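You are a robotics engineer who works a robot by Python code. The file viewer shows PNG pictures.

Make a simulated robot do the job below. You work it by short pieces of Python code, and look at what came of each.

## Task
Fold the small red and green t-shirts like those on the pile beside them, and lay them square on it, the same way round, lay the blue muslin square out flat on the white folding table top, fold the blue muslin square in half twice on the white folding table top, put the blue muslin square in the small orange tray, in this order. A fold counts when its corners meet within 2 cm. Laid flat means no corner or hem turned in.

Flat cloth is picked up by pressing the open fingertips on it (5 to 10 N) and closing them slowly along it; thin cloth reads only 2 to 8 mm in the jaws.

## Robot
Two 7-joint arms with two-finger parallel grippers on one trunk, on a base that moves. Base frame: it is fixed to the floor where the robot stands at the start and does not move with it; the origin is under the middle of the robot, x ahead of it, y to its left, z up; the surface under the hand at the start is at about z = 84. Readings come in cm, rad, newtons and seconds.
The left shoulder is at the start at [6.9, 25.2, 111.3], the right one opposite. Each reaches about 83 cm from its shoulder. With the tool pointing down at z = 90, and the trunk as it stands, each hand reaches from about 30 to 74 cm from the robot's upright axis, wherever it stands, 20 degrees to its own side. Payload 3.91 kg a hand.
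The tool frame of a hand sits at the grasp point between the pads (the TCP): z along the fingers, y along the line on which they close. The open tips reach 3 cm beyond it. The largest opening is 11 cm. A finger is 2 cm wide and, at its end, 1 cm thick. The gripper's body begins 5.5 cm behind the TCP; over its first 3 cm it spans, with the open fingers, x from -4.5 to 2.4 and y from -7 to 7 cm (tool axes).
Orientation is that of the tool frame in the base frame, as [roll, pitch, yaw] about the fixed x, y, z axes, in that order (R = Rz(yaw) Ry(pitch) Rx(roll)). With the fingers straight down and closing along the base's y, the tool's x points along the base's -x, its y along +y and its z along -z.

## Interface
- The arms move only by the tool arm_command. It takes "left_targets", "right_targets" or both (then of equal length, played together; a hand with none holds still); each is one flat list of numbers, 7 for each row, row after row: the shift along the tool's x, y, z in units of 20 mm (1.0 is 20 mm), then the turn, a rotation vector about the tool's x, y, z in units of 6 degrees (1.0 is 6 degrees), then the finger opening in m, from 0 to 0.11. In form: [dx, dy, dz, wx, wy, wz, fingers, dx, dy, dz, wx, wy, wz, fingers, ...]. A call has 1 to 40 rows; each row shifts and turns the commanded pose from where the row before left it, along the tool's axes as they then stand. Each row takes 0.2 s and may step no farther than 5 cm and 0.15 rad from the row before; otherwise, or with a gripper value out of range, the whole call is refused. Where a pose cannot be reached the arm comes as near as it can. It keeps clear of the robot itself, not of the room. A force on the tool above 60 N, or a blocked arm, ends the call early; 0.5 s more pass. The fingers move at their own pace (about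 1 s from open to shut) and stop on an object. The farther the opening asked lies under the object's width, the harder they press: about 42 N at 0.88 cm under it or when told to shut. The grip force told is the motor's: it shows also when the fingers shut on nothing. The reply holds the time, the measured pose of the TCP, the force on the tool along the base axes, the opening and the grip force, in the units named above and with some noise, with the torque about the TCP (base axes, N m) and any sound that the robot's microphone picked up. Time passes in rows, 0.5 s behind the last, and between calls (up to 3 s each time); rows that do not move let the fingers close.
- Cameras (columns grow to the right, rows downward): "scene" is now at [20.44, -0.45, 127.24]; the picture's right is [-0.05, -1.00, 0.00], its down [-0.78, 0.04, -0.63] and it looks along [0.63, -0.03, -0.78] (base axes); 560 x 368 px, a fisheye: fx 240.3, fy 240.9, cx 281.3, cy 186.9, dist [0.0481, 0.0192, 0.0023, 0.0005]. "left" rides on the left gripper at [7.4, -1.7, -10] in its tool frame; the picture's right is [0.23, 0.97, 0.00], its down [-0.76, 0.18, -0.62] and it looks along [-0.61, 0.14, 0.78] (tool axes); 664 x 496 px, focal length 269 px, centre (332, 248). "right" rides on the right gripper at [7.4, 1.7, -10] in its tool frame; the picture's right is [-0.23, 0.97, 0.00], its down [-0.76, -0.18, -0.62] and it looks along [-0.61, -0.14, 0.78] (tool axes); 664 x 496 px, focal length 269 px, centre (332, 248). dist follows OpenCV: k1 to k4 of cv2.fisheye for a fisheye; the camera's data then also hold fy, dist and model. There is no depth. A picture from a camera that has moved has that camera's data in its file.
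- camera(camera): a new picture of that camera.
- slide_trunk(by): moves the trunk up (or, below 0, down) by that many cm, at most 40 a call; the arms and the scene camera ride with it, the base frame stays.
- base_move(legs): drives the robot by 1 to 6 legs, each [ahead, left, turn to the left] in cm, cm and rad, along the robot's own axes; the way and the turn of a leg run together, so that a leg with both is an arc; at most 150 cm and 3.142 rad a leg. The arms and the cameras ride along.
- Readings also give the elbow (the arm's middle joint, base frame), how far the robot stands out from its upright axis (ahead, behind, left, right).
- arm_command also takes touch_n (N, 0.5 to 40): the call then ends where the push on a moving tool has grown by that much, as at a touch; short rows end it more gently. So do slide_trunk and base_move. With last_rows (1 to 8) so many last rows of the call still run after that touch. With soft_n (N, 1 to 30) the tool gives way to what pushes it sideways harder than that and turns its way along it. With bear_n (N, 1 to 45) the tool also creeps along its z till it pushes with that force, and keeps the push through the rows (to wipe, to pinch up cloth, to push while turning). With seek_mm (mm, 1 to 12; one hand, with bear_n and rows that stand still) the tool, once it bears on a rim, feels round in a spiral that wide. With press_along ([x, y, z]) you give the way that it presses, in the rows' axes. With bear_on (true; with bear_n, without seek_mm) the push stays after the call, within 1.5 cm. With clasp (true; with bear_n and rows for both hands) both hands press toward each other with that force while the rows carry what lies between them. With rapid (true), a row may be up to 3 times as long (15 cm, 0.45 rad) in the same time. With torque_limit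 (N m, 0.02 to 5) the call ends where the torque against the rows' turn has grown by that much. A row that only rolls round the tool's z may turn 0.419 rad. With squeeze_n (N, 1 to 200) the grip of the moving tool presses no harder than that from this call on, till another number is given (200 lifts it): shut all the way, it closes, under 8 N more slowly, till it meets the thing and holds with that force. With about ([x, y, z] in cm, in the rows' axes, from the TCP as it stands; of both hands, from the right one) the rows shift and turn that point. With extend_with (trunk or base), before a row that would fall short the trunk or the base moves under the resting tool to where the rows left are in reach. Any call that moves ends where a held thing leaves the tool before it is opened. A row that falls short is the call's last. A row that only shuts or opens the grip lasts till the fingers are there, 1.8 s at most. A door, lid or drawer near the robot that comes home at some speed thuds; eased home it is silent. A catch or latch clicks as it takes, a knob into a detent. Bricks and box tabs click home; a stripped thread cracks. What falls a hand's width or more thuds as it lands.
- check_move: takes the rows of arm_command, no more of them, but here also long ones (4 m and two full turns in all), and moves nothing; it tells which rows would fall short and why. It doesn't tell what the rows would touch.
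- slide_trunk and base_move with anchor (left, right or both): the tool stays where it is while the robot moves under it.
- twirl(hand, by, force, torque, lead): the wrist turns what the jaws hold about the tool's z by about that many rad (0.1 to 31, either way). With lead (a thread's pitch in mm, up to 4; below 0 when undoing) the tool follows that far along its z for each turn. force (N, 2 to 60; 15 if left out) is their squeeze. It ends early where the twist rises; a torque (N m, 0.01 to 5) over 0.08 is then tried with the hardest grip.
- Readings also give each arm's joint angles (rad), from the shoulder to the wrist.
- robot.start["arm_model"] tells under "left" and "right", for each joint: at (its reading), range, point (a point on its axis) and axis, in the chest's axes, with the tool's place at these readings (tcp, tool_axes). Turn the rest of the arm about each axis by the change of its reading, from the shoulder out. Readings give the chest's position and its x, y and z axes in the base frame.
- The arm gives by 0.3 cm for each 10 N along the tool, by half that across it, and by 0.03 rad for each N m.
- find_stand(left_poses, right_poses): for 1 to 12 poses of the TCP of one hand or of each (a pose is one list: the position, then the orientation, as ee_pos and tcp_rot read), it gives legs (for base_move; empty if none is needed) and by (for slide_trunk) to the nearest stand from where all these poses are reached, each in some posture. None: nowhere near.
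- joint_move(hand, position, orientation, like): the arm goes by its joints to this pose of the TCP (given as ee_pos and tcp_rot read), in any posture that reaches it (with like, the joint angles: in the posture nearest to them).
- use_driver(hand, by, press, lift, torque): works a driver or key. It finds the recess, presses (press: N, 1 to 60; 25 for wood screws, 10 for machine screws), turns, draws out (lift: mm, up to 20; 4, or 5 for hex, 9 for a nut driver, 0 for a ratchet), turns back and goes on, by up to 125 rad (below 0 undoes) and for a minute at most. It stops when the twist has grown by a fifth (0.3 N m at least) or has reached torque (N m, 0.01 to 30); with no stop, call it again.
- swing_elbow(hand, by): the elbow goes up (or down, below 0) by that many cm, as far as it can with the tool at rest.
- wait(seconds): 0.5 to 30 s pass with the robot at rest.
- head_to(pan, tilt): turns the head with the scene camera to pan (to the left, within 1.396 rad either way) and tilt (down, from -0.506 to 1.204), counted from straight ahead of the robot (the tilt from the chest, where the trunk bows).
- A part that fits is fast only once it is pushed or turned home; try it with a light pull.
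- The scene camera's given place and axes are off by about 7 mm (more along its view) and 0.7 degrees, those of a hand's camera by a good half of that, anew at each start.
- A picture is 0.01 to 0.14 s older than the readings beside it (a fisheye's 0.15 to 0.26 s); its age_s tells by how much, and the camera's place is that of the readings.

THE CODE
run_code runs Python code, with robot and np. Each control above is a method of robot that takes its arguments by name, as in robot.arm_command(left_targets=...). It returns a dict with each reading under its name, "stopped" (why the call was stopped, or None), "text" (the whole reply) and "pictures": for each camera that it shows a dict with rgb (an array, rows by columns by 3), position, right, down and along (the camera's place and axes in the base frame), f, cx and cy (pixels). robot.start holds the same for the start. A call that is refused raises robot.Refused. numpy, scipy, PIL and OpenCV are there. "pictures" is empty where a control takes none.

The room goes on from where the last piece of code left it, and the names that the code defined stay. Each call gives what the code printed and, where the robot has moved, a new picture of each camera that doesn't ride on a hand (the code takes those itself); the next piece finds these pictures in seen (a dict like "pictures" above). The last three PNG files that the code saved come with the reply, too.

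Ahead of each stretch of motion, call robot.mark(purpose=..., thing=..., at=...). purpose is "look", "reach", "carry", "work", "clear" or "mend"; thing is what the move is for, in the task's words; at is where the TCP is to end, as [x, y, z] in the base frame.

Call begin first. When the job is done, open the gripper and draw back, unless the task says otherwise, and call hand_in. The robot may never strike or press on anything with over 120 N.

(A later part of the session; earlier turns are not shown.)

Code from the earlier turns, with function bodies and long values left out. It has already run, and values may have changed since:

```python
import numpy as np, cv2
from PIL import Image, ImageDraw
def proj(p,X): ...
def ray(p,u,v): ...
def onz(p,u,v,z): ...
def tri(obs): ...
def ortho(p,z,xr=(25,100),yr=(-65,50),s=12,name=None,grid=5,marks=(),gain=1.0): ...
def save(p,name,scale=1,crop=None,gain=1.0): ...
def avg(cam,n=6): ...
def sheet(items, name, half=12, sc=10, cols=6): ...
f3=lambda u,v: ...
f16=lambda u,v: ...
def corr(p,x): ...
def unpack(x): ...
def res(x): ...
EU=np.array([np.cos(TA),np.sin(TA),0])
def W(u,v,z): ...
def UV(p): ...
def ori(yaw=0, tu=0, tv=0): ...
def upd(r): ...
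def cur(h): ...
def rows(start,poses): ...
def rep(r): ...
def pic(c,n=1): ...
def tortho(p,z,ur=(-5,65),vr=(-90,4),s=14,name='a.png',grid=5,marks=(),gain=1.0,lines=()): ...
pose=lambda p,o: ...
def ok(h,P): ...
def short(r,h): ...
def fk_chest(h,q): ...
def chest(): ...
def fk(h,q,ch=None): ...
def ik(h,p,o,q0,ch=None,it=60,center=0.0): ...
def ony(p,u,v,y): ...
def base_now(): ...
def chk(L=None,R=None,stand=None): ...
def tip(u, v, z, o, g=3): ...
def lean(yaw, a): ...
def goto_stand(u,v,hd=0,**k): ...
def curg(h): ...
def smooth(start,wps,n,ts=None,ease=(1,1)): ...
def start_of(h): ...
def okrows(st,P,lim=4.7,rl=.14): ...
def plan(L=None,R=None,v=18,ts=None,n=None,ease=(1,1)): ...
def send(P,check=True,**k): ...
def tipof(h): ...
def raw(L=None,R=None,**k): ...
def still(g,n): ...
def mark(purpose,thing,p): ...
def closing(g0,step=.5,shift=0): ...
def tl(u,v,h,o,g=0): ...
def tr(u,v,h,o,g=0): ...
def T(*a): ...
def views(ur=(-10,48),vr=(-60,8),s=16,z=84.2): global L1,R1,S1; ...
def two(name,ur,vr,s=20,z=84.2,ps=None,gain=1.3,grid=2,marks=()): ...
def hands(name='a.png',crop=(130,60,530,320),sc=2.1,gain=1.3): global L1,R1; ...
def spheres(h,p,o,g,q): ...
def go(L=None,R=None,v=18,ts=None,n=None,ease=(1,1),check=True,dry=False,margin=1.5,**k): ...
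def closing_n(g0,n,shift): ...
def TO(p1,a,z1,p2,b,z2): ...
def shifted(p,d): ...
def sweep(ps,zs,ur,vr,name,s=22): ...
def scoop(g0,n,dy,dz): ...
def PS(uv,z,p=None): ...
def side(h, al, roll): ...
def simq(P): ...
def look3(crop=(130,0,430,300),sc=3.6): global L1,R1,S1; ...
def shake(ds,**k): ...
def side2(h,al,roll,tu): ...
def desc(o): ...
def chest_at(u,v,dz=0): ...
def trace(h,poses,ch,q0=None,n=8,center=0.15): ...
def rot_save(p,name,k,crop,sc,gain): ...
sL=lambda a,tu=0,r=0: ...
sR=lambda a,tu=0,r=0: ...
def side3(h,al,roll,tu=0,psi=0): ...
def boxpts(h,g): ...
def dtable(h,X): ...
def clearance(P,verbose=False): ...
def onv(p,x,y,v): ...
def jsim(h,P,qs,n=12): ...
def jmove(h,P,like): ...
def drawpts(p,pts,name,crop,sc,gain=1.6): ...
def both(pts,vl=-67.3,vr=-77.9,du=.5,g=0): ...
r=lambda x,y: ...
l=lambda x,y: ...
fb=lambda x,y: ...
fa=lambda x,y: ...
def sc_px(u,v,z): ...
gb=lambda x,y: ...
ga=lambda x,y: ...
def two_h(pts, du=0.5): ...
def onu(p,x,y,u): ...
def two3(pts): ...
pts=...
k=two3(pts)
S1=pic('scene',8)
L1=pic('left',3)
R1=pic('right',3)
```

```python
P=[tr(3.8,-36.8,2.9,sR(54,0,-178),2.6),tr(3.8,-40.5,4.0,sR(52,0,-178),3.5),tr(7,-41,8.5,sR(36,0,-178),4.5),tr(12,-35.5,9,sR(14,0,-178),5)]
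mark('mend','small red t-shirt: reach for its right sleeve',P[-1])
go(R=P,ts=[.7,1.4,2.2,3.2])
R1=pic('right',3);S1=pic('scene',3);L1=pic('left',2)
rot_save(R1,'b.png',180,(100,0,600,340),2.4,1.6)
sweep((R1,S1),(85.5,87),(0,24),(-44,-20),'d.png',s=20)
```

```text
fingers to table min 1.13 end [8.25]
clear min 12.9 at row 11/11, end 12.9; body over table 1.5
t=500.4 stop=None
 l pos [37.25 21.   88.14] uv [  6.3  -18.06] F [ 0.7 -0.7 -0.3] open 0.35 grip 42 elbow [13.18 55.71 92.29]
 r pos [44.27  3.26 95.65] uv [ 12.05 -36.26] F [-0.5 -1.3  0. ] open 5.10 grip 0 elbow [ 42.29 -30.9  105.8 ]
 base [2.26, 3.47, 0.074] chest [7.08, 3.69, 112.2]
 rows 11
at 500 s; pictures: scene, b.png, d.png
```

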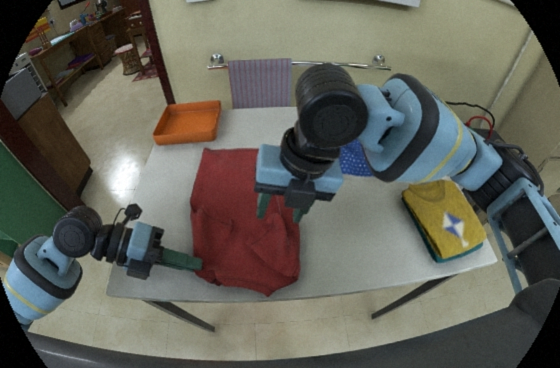

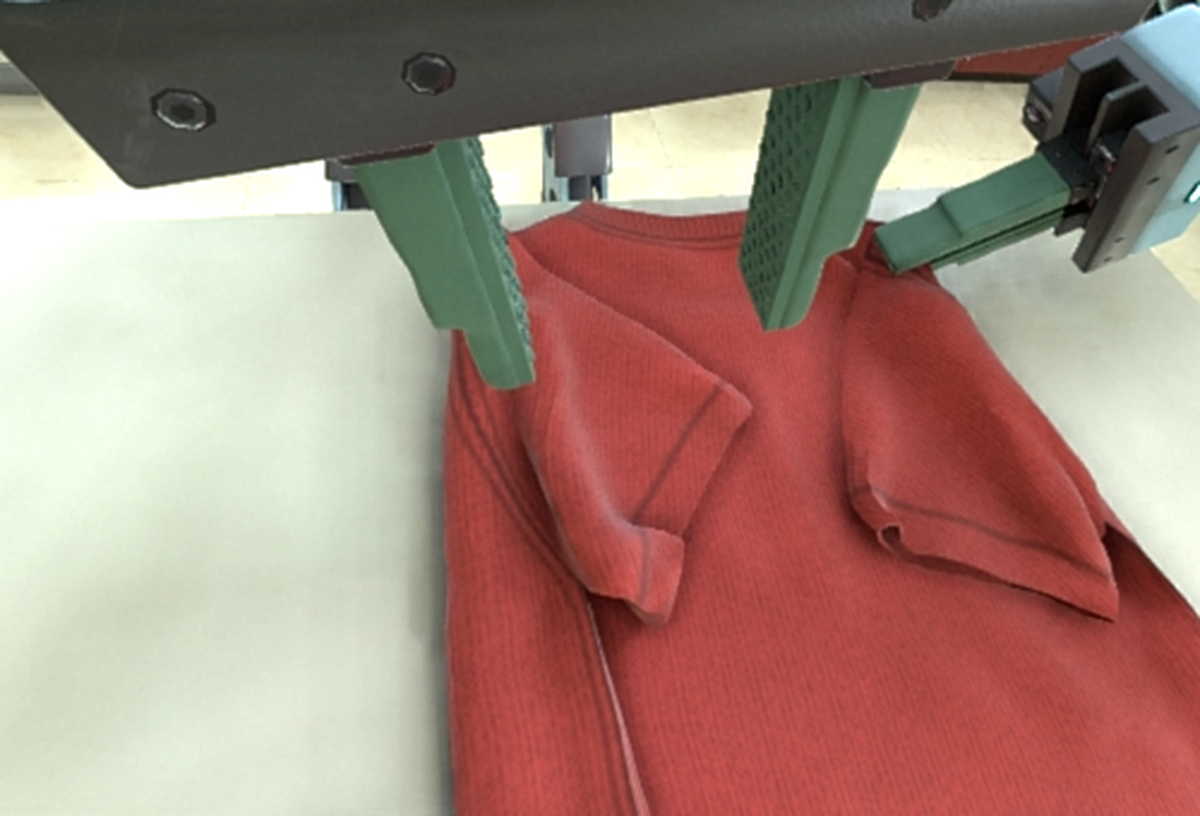

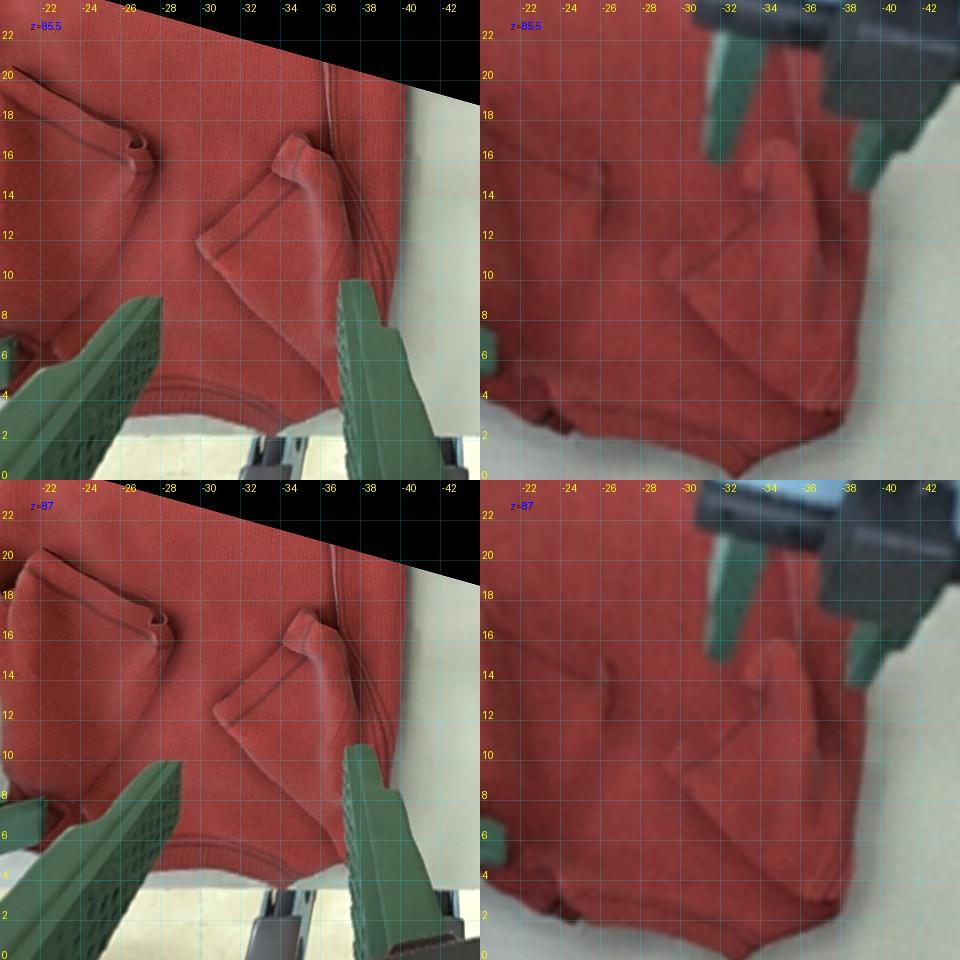

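```python
o0=sR(-4,0,-178)
P=[tr(13.4,-34.4,4.2,sR(2,0,-178),5),tr(13.6,-34.3,1.15,o0,5),tr(13.6,-34.4,1.1,o0,2.6),tr(13.6,-34.5,1.2,o0,.7),tr(13.6,-34.5,1.25,o0,0),tr(13.6,-34.5,1.25,o0,0)]
mark('mend','small red t-shirt: pinch its right sleeve',P[-1])
go(R=P,ts=[.9,1.6,2.2,2.8,3.1,3.5])
P2=[tr(12.8,-36.3,5.5,sR(6,0,-178),0)]
go(R=P2,v=8)
R1=pic('right',3);S1=pic('scene',3);L1=pic('left',2)
rot_save(R1,'b.png',180,(100,0,600,340),2.4,1.6)
rot_save(L1,'a.png',90,(300,0,580,260),3.6,2.0)
```

```text
fingers to table min 1.02 end [1.28]
clear min 8.7 at row 4/7, end 8.8; body over table 9.2
t=502.2 stop=None
 l pos [37.24 21.   88.13] uv [  6.29 -18.06] F [ 0.8 -0.7 -0.2] open 0.35 grip 42 elbow [13.21 55.78 92.3 ]
 r pos [45.64  5.4  88.05] uv [ 13.57 -34.22] F [-0.5 -1.   0. ] open 0.30 grip 29 elbow [ 43.4  -24.1  104.71]
 base [2.26, 3.47, 0.074] chest [7.08, 3.68, 112.21]
 rows 7
fingers to table min 1.79 end [5.49]
clear min 9.4 at row 1/5, end 13.2; body over table 10.0
t=503.8 stop=None
 l pos [37.24 21.01 88.13] uv [  6.29 -18.05] F [ 0.8 -0.9 -0.3] open 0.35 grip 42 elbow [13.21 55.78 92.3 ]
 r pos [45.08  2.93 92.3 ] uv [ 12.83 -36.64] F [-0.5 -1.  -0.3] open 0.30 grip 29 elbow [ 42.6  -29.19 105.19]
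 base [2.26, 3.47, 0.074] chest [7.08, 3.69, 112.2]
 rows 5
at 504 s; pictures: scene, b.png, a.png
```

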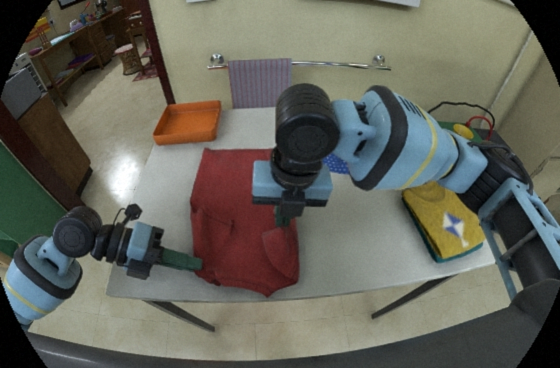

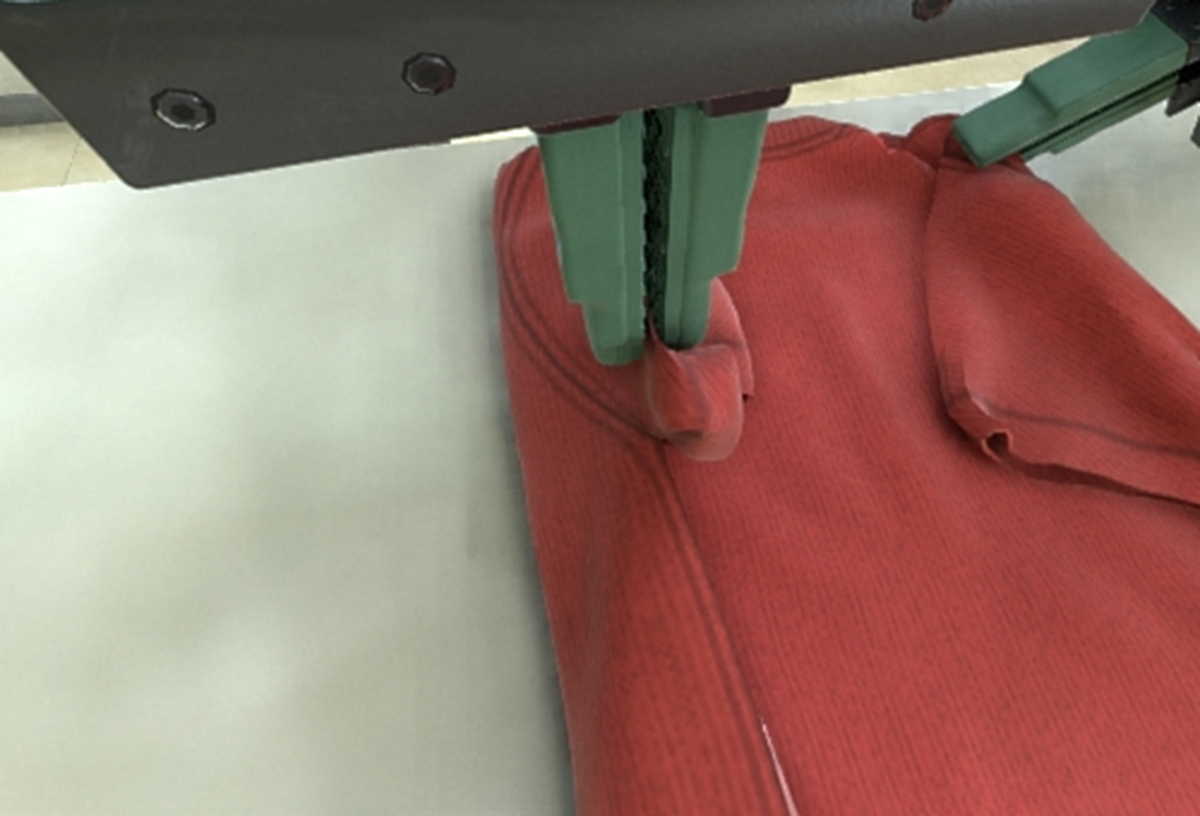

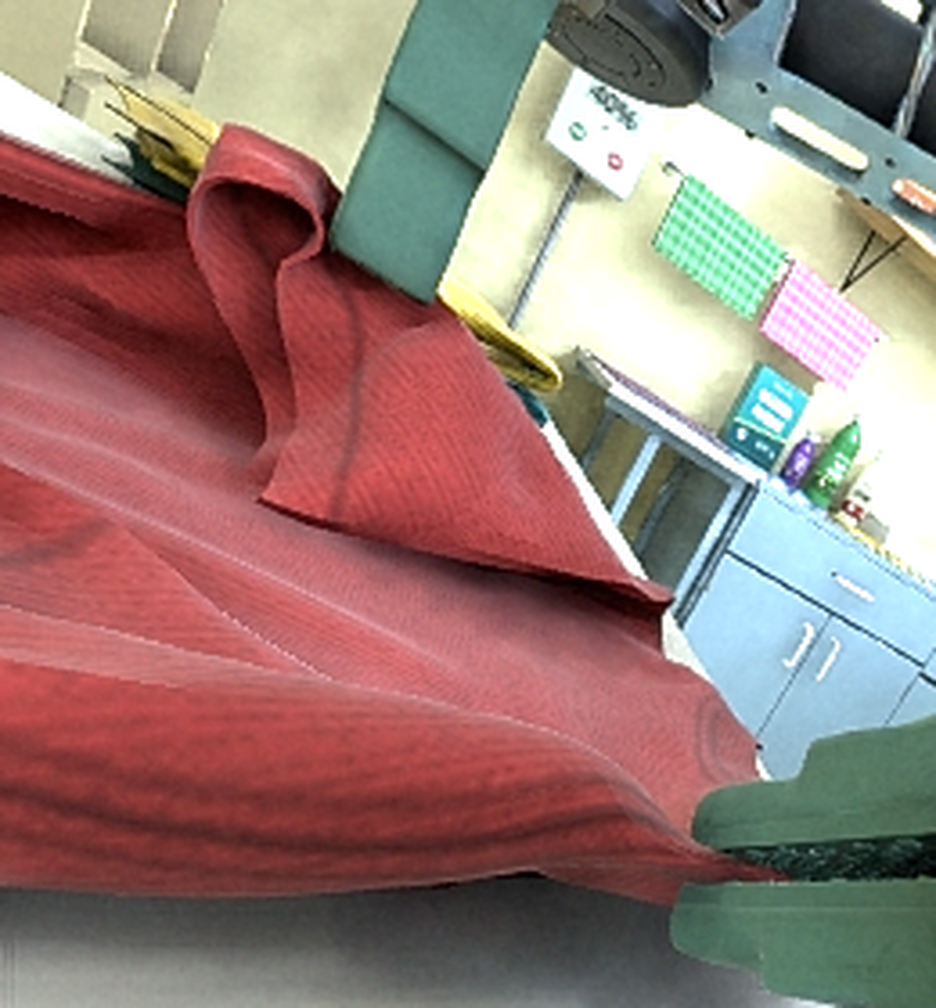

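```python
P=[tr(12.8,-40,8,sR(22,0,-178),0),tr(13.2,-45.5,6.8,sR(40,0,-178),0),tr(14,-50,3,sR(50,0,-178),0)]
mark('mend','small red t-shirt: open its right sleeve',P[-1])
go(R=P,L=[tl(6.3,-20.4,1.9,sL(54,0,-178),0),tl(6.3,-19.8,1.9,sL(54,0,-178),0),tl(6.2,-19.2,1.9,sL(54,0,-178),0)],v=9)
views(ur=(-6,50),vr=(-60,2),s=16,z=84.4)
save(S1,'s.png',5,crop=(170,135,380,305),gain=1.6)
```

```text
fingers to table min 1.14 end [1.16 2.31]
clear min 14.0 at row 1/13, end 29.9; body over table 1.2
t=506.9 stop=None
 l pos [37.08 22.07 88.21] uv [  6.21 -16.98] F [ 3.3 -8.4 -0.2] open 0.35 grip 42 elbow [12.39 56.41 93.  ]
 r pos [ 47.3  -12.35  88.71] uv [ 13.96 -52.04] F [-2.7  6.8 -0.6] open 0.28 grip 28 elbow [ 26.59 -48.7  100.69]
 base [2.26, 3.47, 0.074] chest [7.08, 3.69, 112.23]
 rows 13
at 507 s; pictures: scene, d.png, a.png, s.png
```

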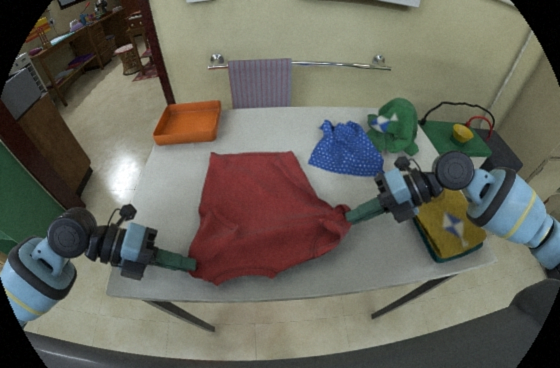

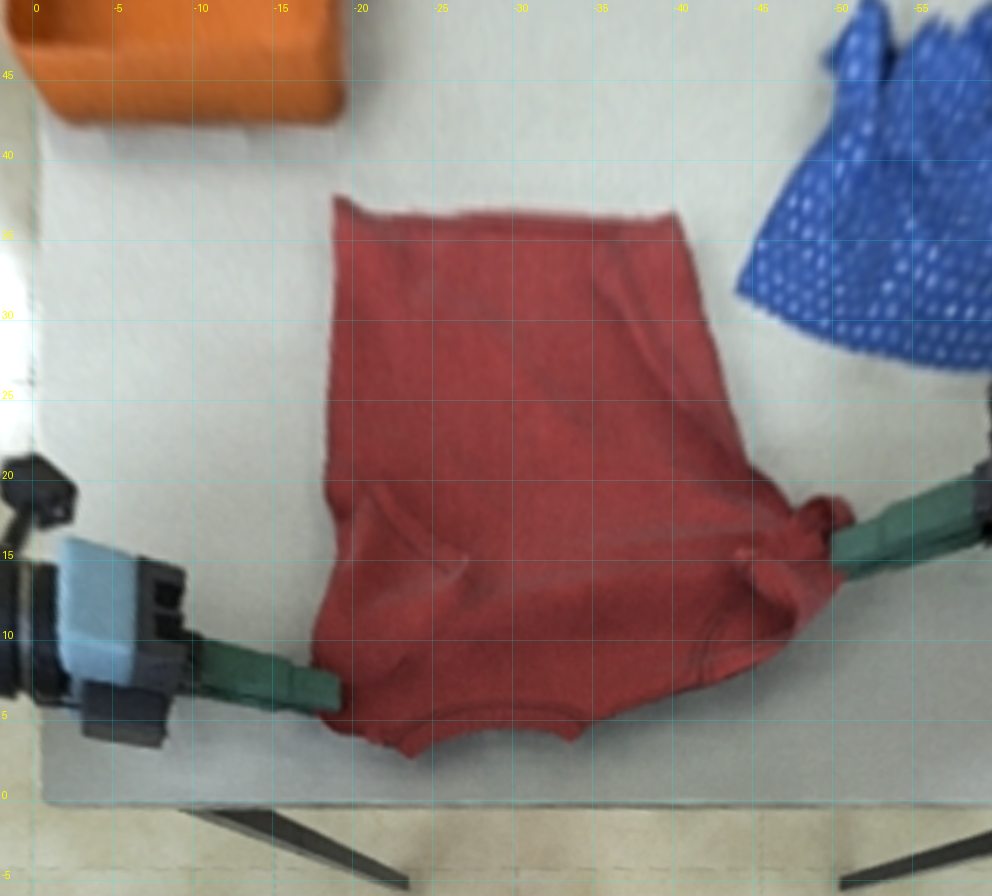

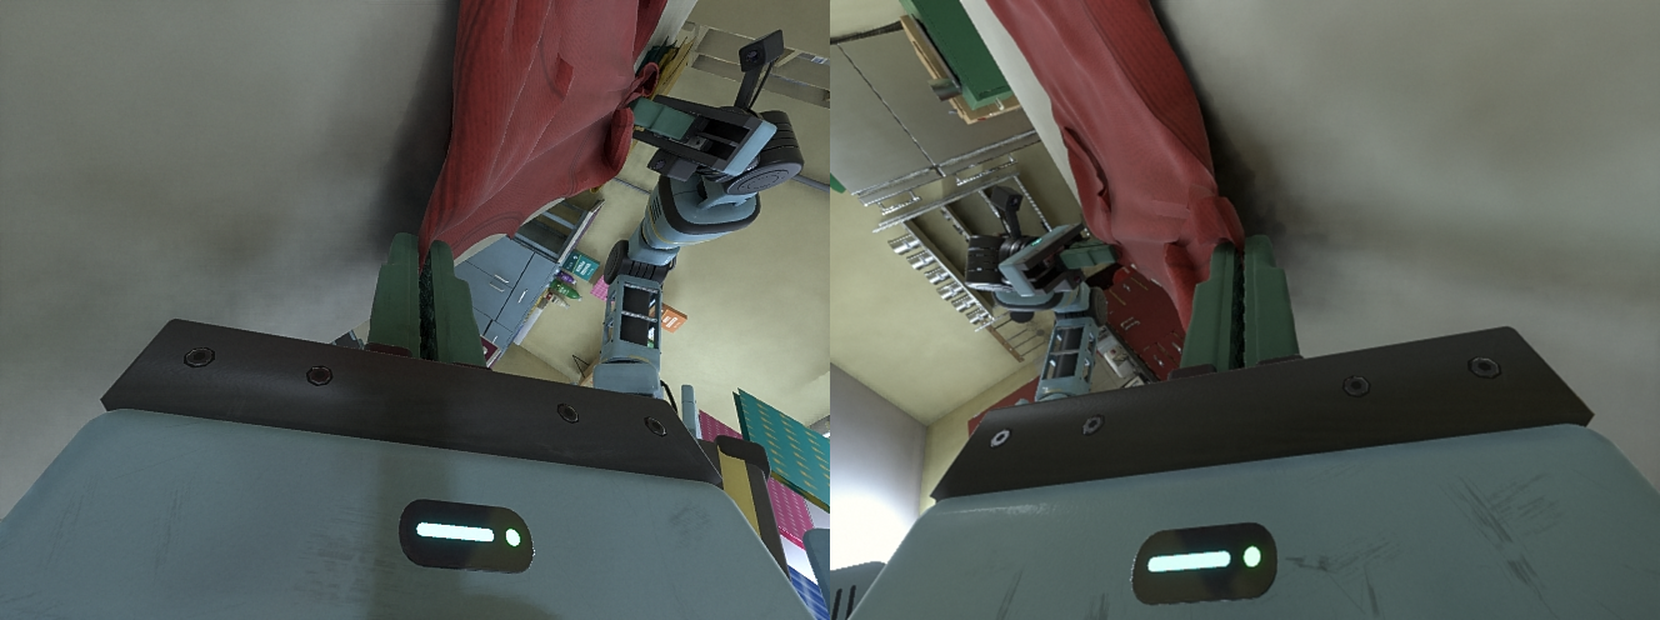

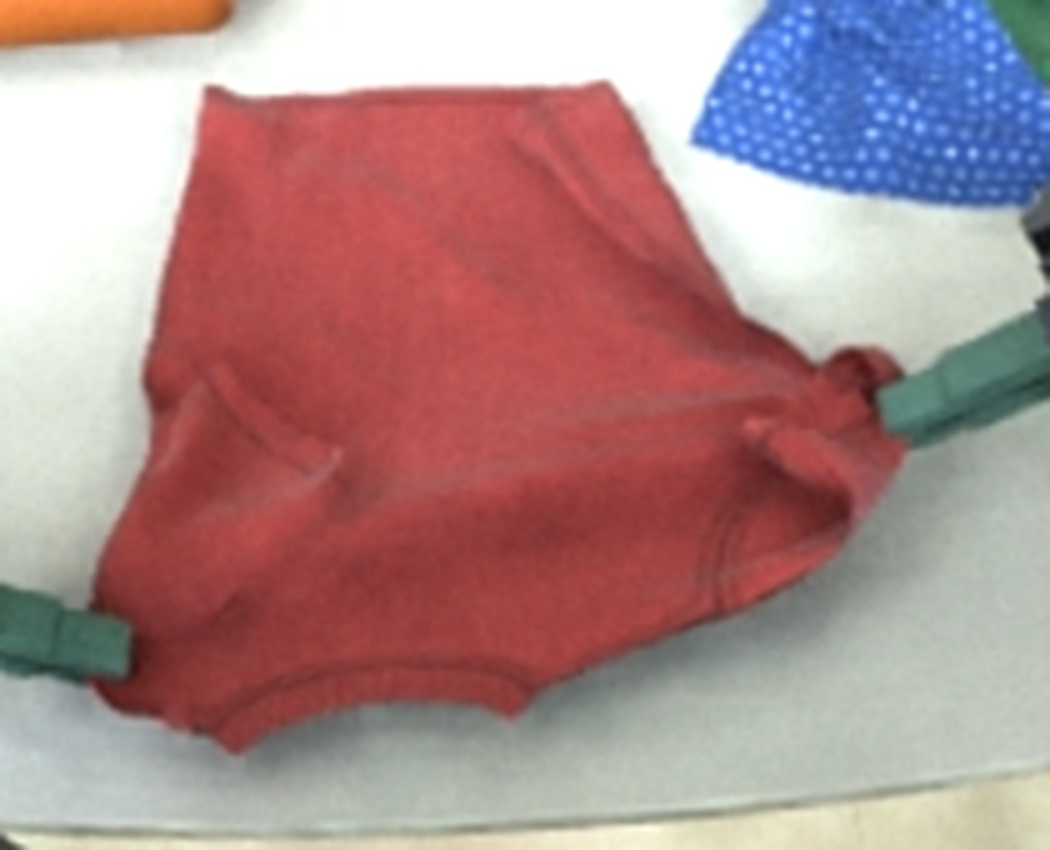

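```python
pL=tl(4.6,-21.4,1.6,sL(54,0,-178),0);pR=tr(11.6,-49.6,1.8,sR(48,0,-178),0)
mark('mend','small red t-shirt: square it on the table',pR)
go(L=[pL],R=[pR],v=5)
views(ur=(-6,50),vr=(-60,2),s=16,z=84.4)
save(S1,'s.png',5,crop=(170,135,380,305),gain=1.6)
```

```text
fingers to table min 0.86 end [0.86 1.13]
clear min 27.1 at row 4/4, end 27.1; body over table 1.0
[29.   28.25 27.5  27.11]
Traceback (most recent call last):
  File "code172", line 3, in <module>
    go(L=[pL],R=[pR],v=5)
    ~~^^^^^^^^^^^^^^^^^^^
Exception: clearance
at 507 s; pictures: none, as the robot has not moved
```

```python
pL=tl(4.6,-21.4,1.7,sL(51,0,-178),0);pR=tr(11.6,-49.6,1.8,sR(48,0,-178),0)
go(L=[pL],R=[pR],v=5)
views(ur=(-6,50),vr=(-60,2),s=16,z=84.4)
save(S1,'s.png',5,crop=(170,135,380,305),gain=1.6)
```

```text
fingers to table min 1.00 end [1.   1.13]
clear min 27.1 at row 4/4, end 27.1; body over table 1.3
t=508.0 stop=None
 l pos [35.63 20.05 88.04] uv [  4.62 -18.9 ] F [ 1.5 -3.1 -0.3] open 0.35 grip 42 elbow [13.3  55.91 92.51]
 r pos [ 45.06 -12.53  87.57] uv [ 11.71 -52.06] F [-0.9  1.8 -0.7] open 0.28 grip 28 elbow [ 25.42 -49.5  101.11]
 base [2.26, 3.47, 0.074] chest [7.08, 3.68, 112.23]
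 rows 4
at 508 s; pictures: scene, d.png, a.png, s.png
```

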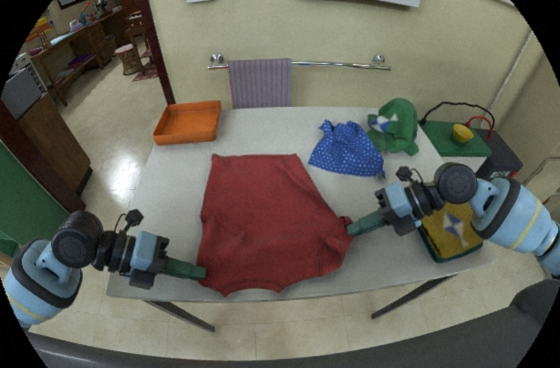

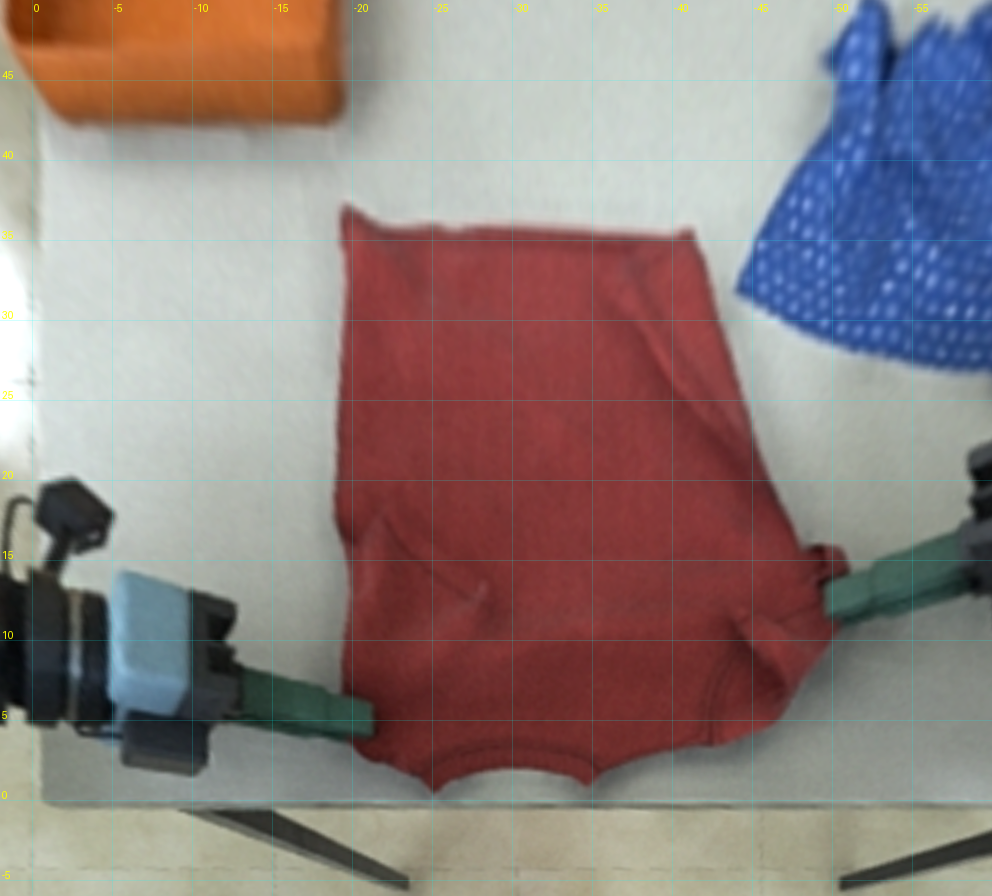

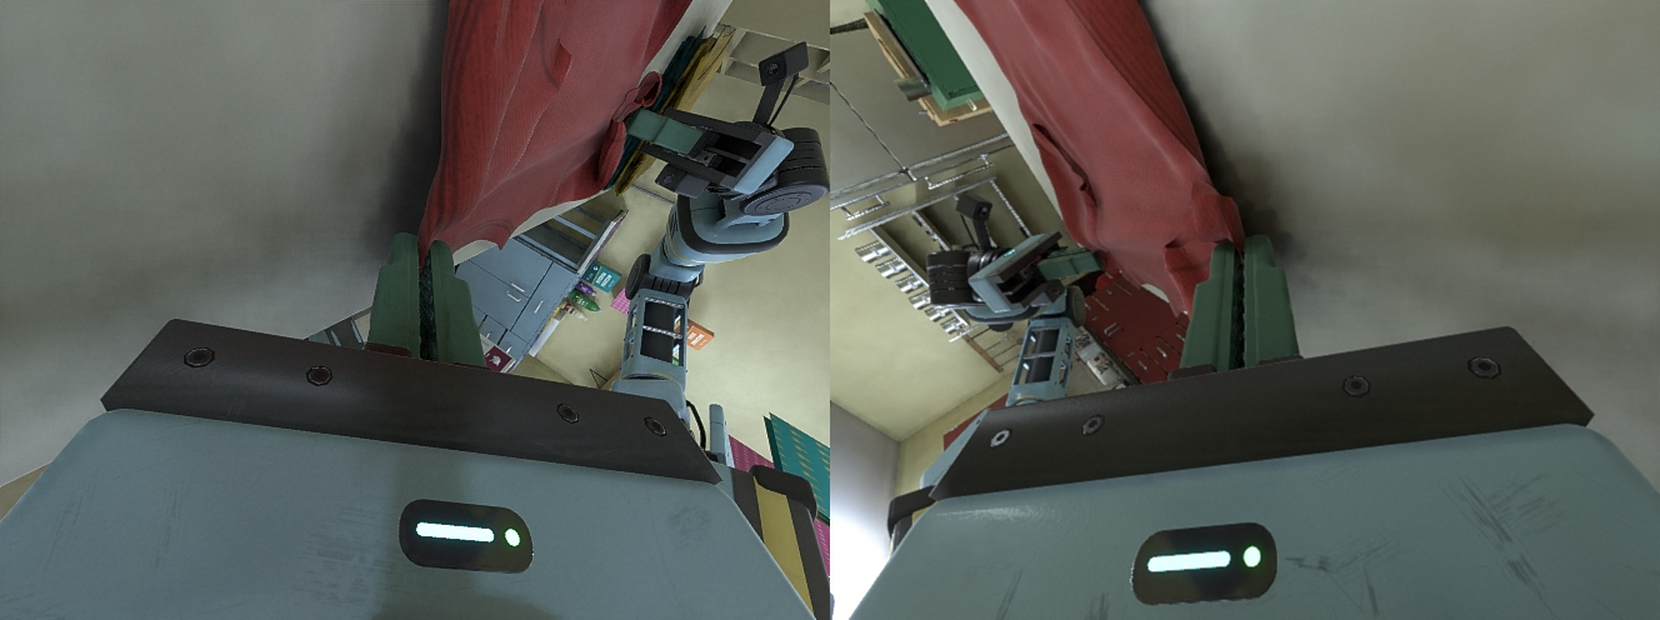

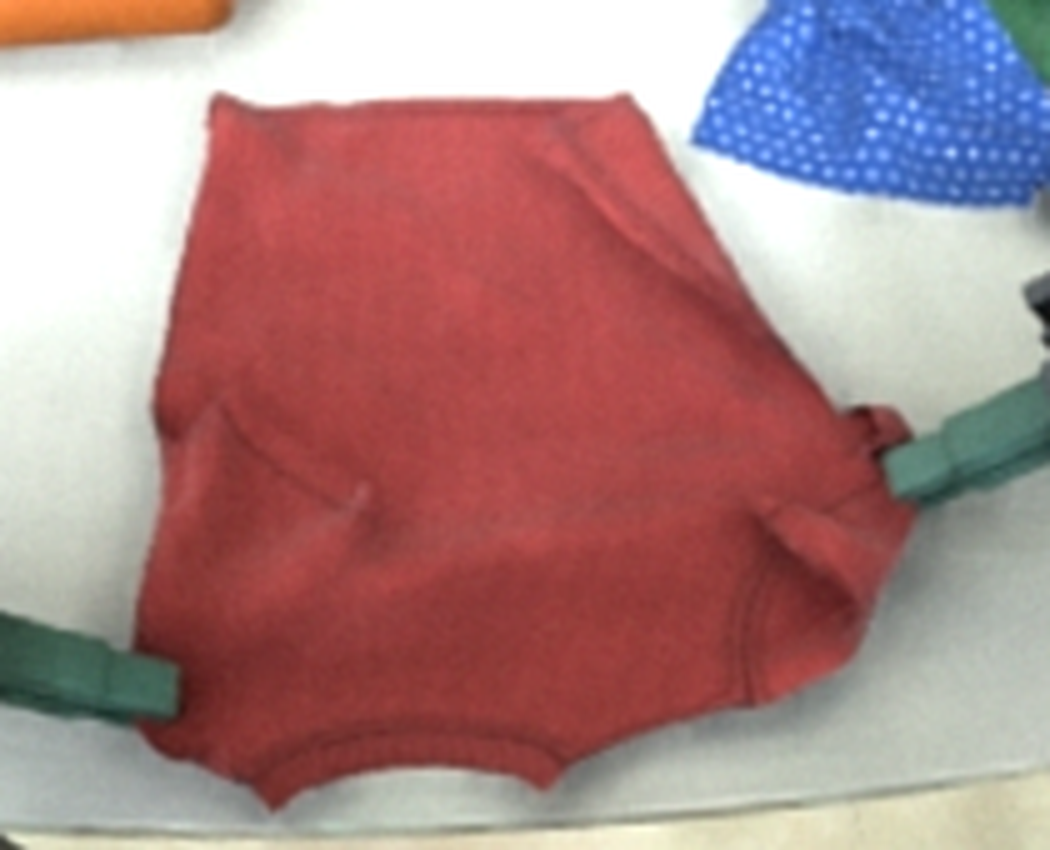

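```python
oL=sL(51,0,-178);oR=sR(48,0,-178)
PL=[tl(5.4,-23.3,1.7,oL,0),tl(5.4,-24.0,2.6,oL,2.4),tl(5.0,-20.0,2.9,oL,2.8),tl(7,-17.5,6,sL(46,0,-178),3.5),tl(20,-17.5,10,sL(34,10,-178),4.5),tl(33,-19.5,8,sL(24,18,-178),5)]
PR=[tr(12.2,-49.4,1.8,oR,0),tr(12.2,-49.4,1.8,oR,0),tr(12.2,-49,2.6,oR,2.2),tr(12.2,-52,5.5,sR(44,0,-178),3),tr(12,-44,11,sR(30,0,-178),4),tr(11.5,-31.5,8.5,sR(14,0,-178),4)]
ts=[.8,1.5,2.3,3.0,4.0,5.4]
go(L=PL,R=PR,ts=ts,dry=True)
```

```text
fingers to table min 0.91 end [6.41 7.87]
clear min 12.9 at row 26/26, end 12.9; body over table 1.6
  every row is in reach
at 508 s; pictures: scene
```

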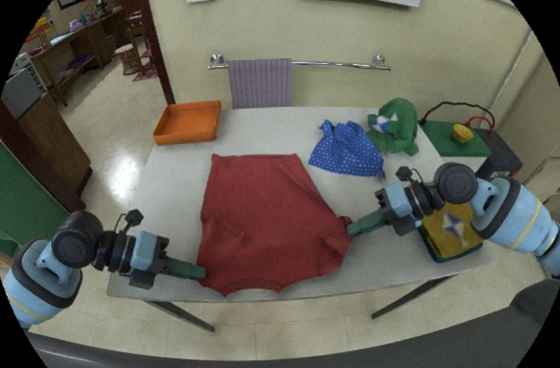

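```python
mark('reach','small red t-shirt: left hem corner and left cuff',PL[-1])
go(L=PL,R=PR,ts=ts)
views(ur=(-6,50),vr=(-60,2),s=16,z=84.4)
L1=pic('left',3);R1=pic('right',3)
a=np.hstack([np.rot90(L1['rgb'][:340,80:600],2),np.rot90(R1['rgb'][:340,80:600],2)]);Image.fromarray(np.clip(a*1.5,0,255).astype(np.uint8)).resize((1768,578),Image.LANCZOS).save('a.png')
sweep((L1,R1,S1),(85.2,),(-2,42),(-48,-14),'b.png',s=17)
```

```text
fingers to table min 0.91 end [6.41 7.87]
clear min 12.9 at row 26/26, end 12.9; body over table 1.6
t=514.0 stop=None
 l pos [63.09 22.49 95.  ] uv [ 32.18 -18.41] F [ 0.7 -0.8 -0.4] open 4.83 grip 0 elbow [33.62 45.39 99.7 ]
 r pos [43.42  7.23 95.18] uv [ 11.48 -32.24] F [-0.5 -0.9 -0.3] open 4.03 grip 0 elbow [ 43.2  -27.08 105.89]
 base [2.26, 3.47, 0.074] chest [7.07, 3.68, 112.2]
 rows 26
at 514 s; pictures: scene, d.png, a.png, b.png
```

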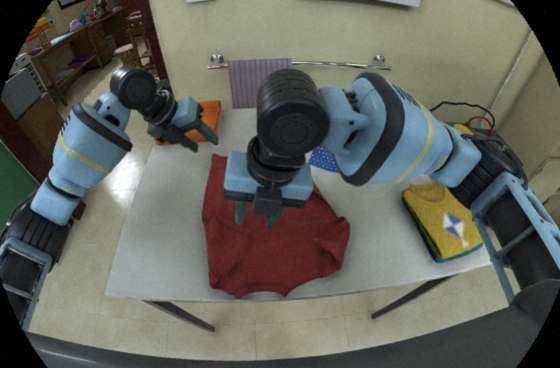

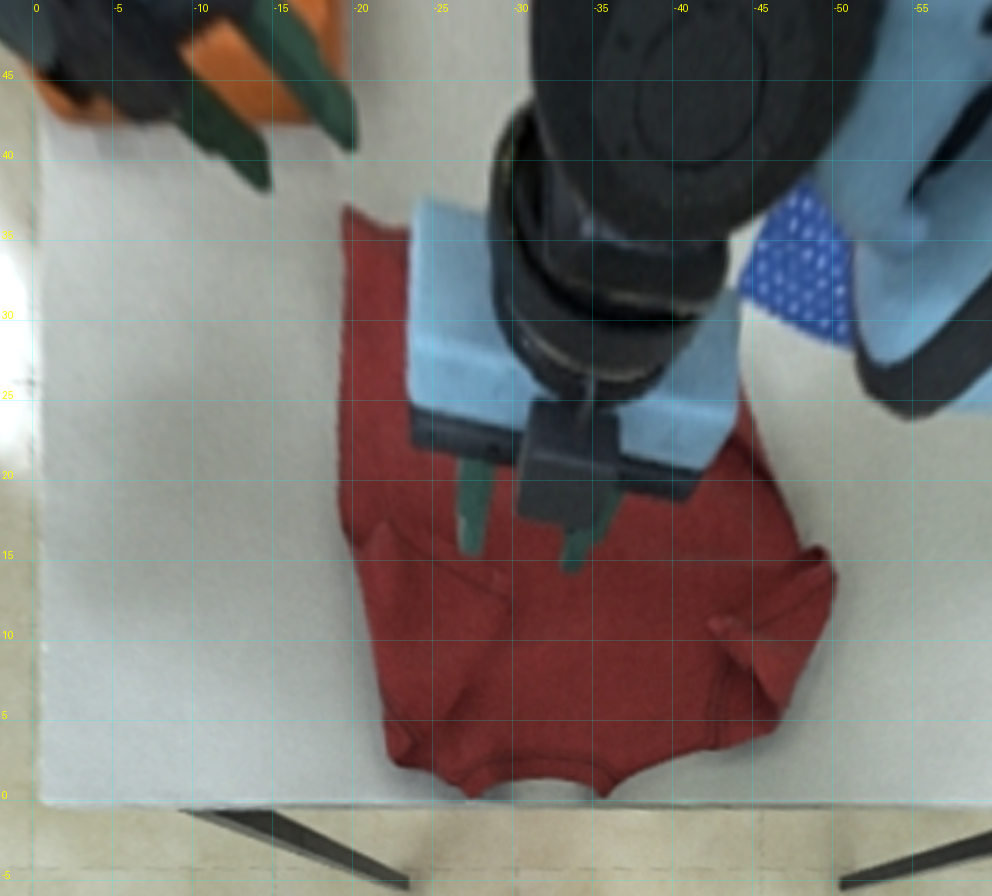

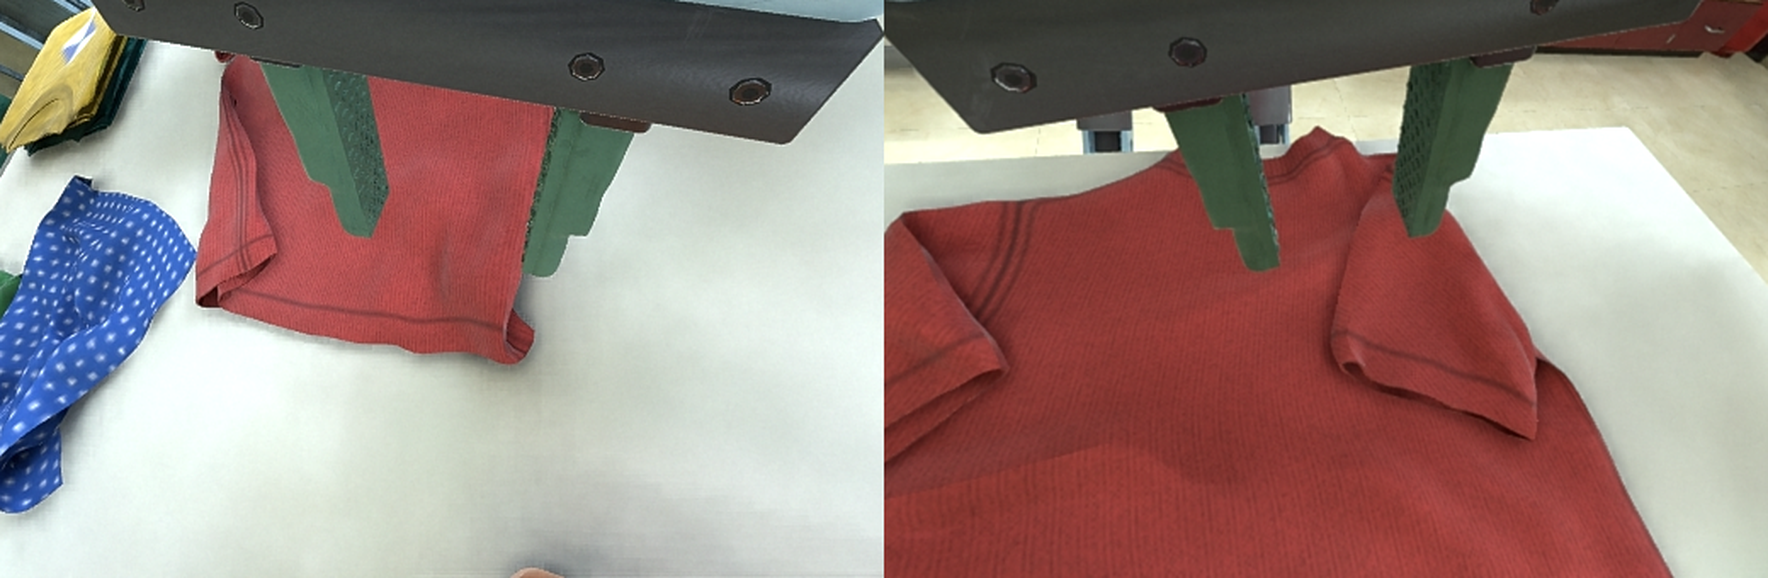

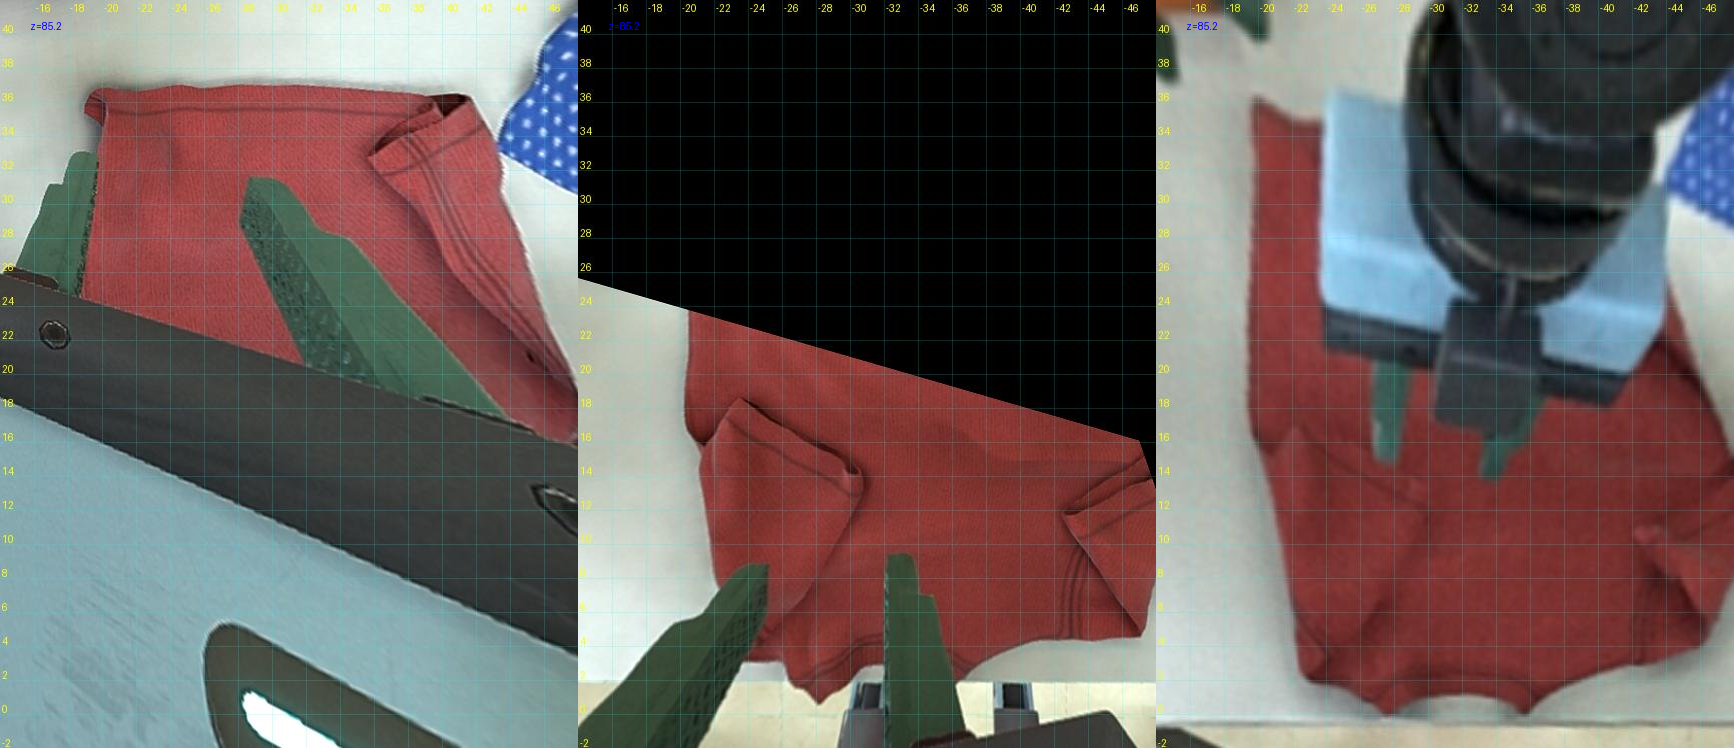

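```python
oL=sL(8,16,-178);oR=sR(3,0,-178)
PL=[tl(34.2,-19.9,3.6,sL(13,17,-178),5),tl(34.6,-20,1.0,oL,5)]
PR=[tr(12.7,-29,4.2,sR(7,0,-178),3.6),tr(12.9,-28.3,1.9,oR,3.4)]
mark('reach','small red t-shirt: left hem corner and left cuff',PL[-1])
go(L=PL,R=PR,v=7)
Rp=R1
L1=pic('left',3);R1=pic('right',3)
a=np.hstack([np.rot90(L1['rgb'][40:340,140:540],2),np.rot90(R1['rgb'][40:340,140:540],2)]);Image.fromarray(np.clip(a*1.6,0,255).astype(np.uint8)).resize((1760,660),Image.LANCZOS).save('a.png')
sweep((Rp,R1),(84.6,85.6),(6,20),(-36,-20),'b.png',s=30)
```

```text
fingers to table min 0.33 end [0.33 1.86]
clear min 5.9 at row 8/8, end 5.9; body over table 7.0
t=516.1 stop=None
 l pos [64.75 21.5  88.32] uv [ 33.77 -19.52] F [ 0.  -0.6 -0.4] open 4.83 grip 0 elbow [35.31 41.91 99.3 ]
 r pos [44.58 11.09 88.66] uv [ 12.91 -28.47] F [-0.4 -0.8  0. ] open 3.42 grip 0 elbow [ 43.5  -20.61 104.6 ]
 base [2.26, 3.47, 0.074] chest [7.08, 3.68, 112.2]
 rows 8
at 516 s; pictures: scene, a.png, b.png
```

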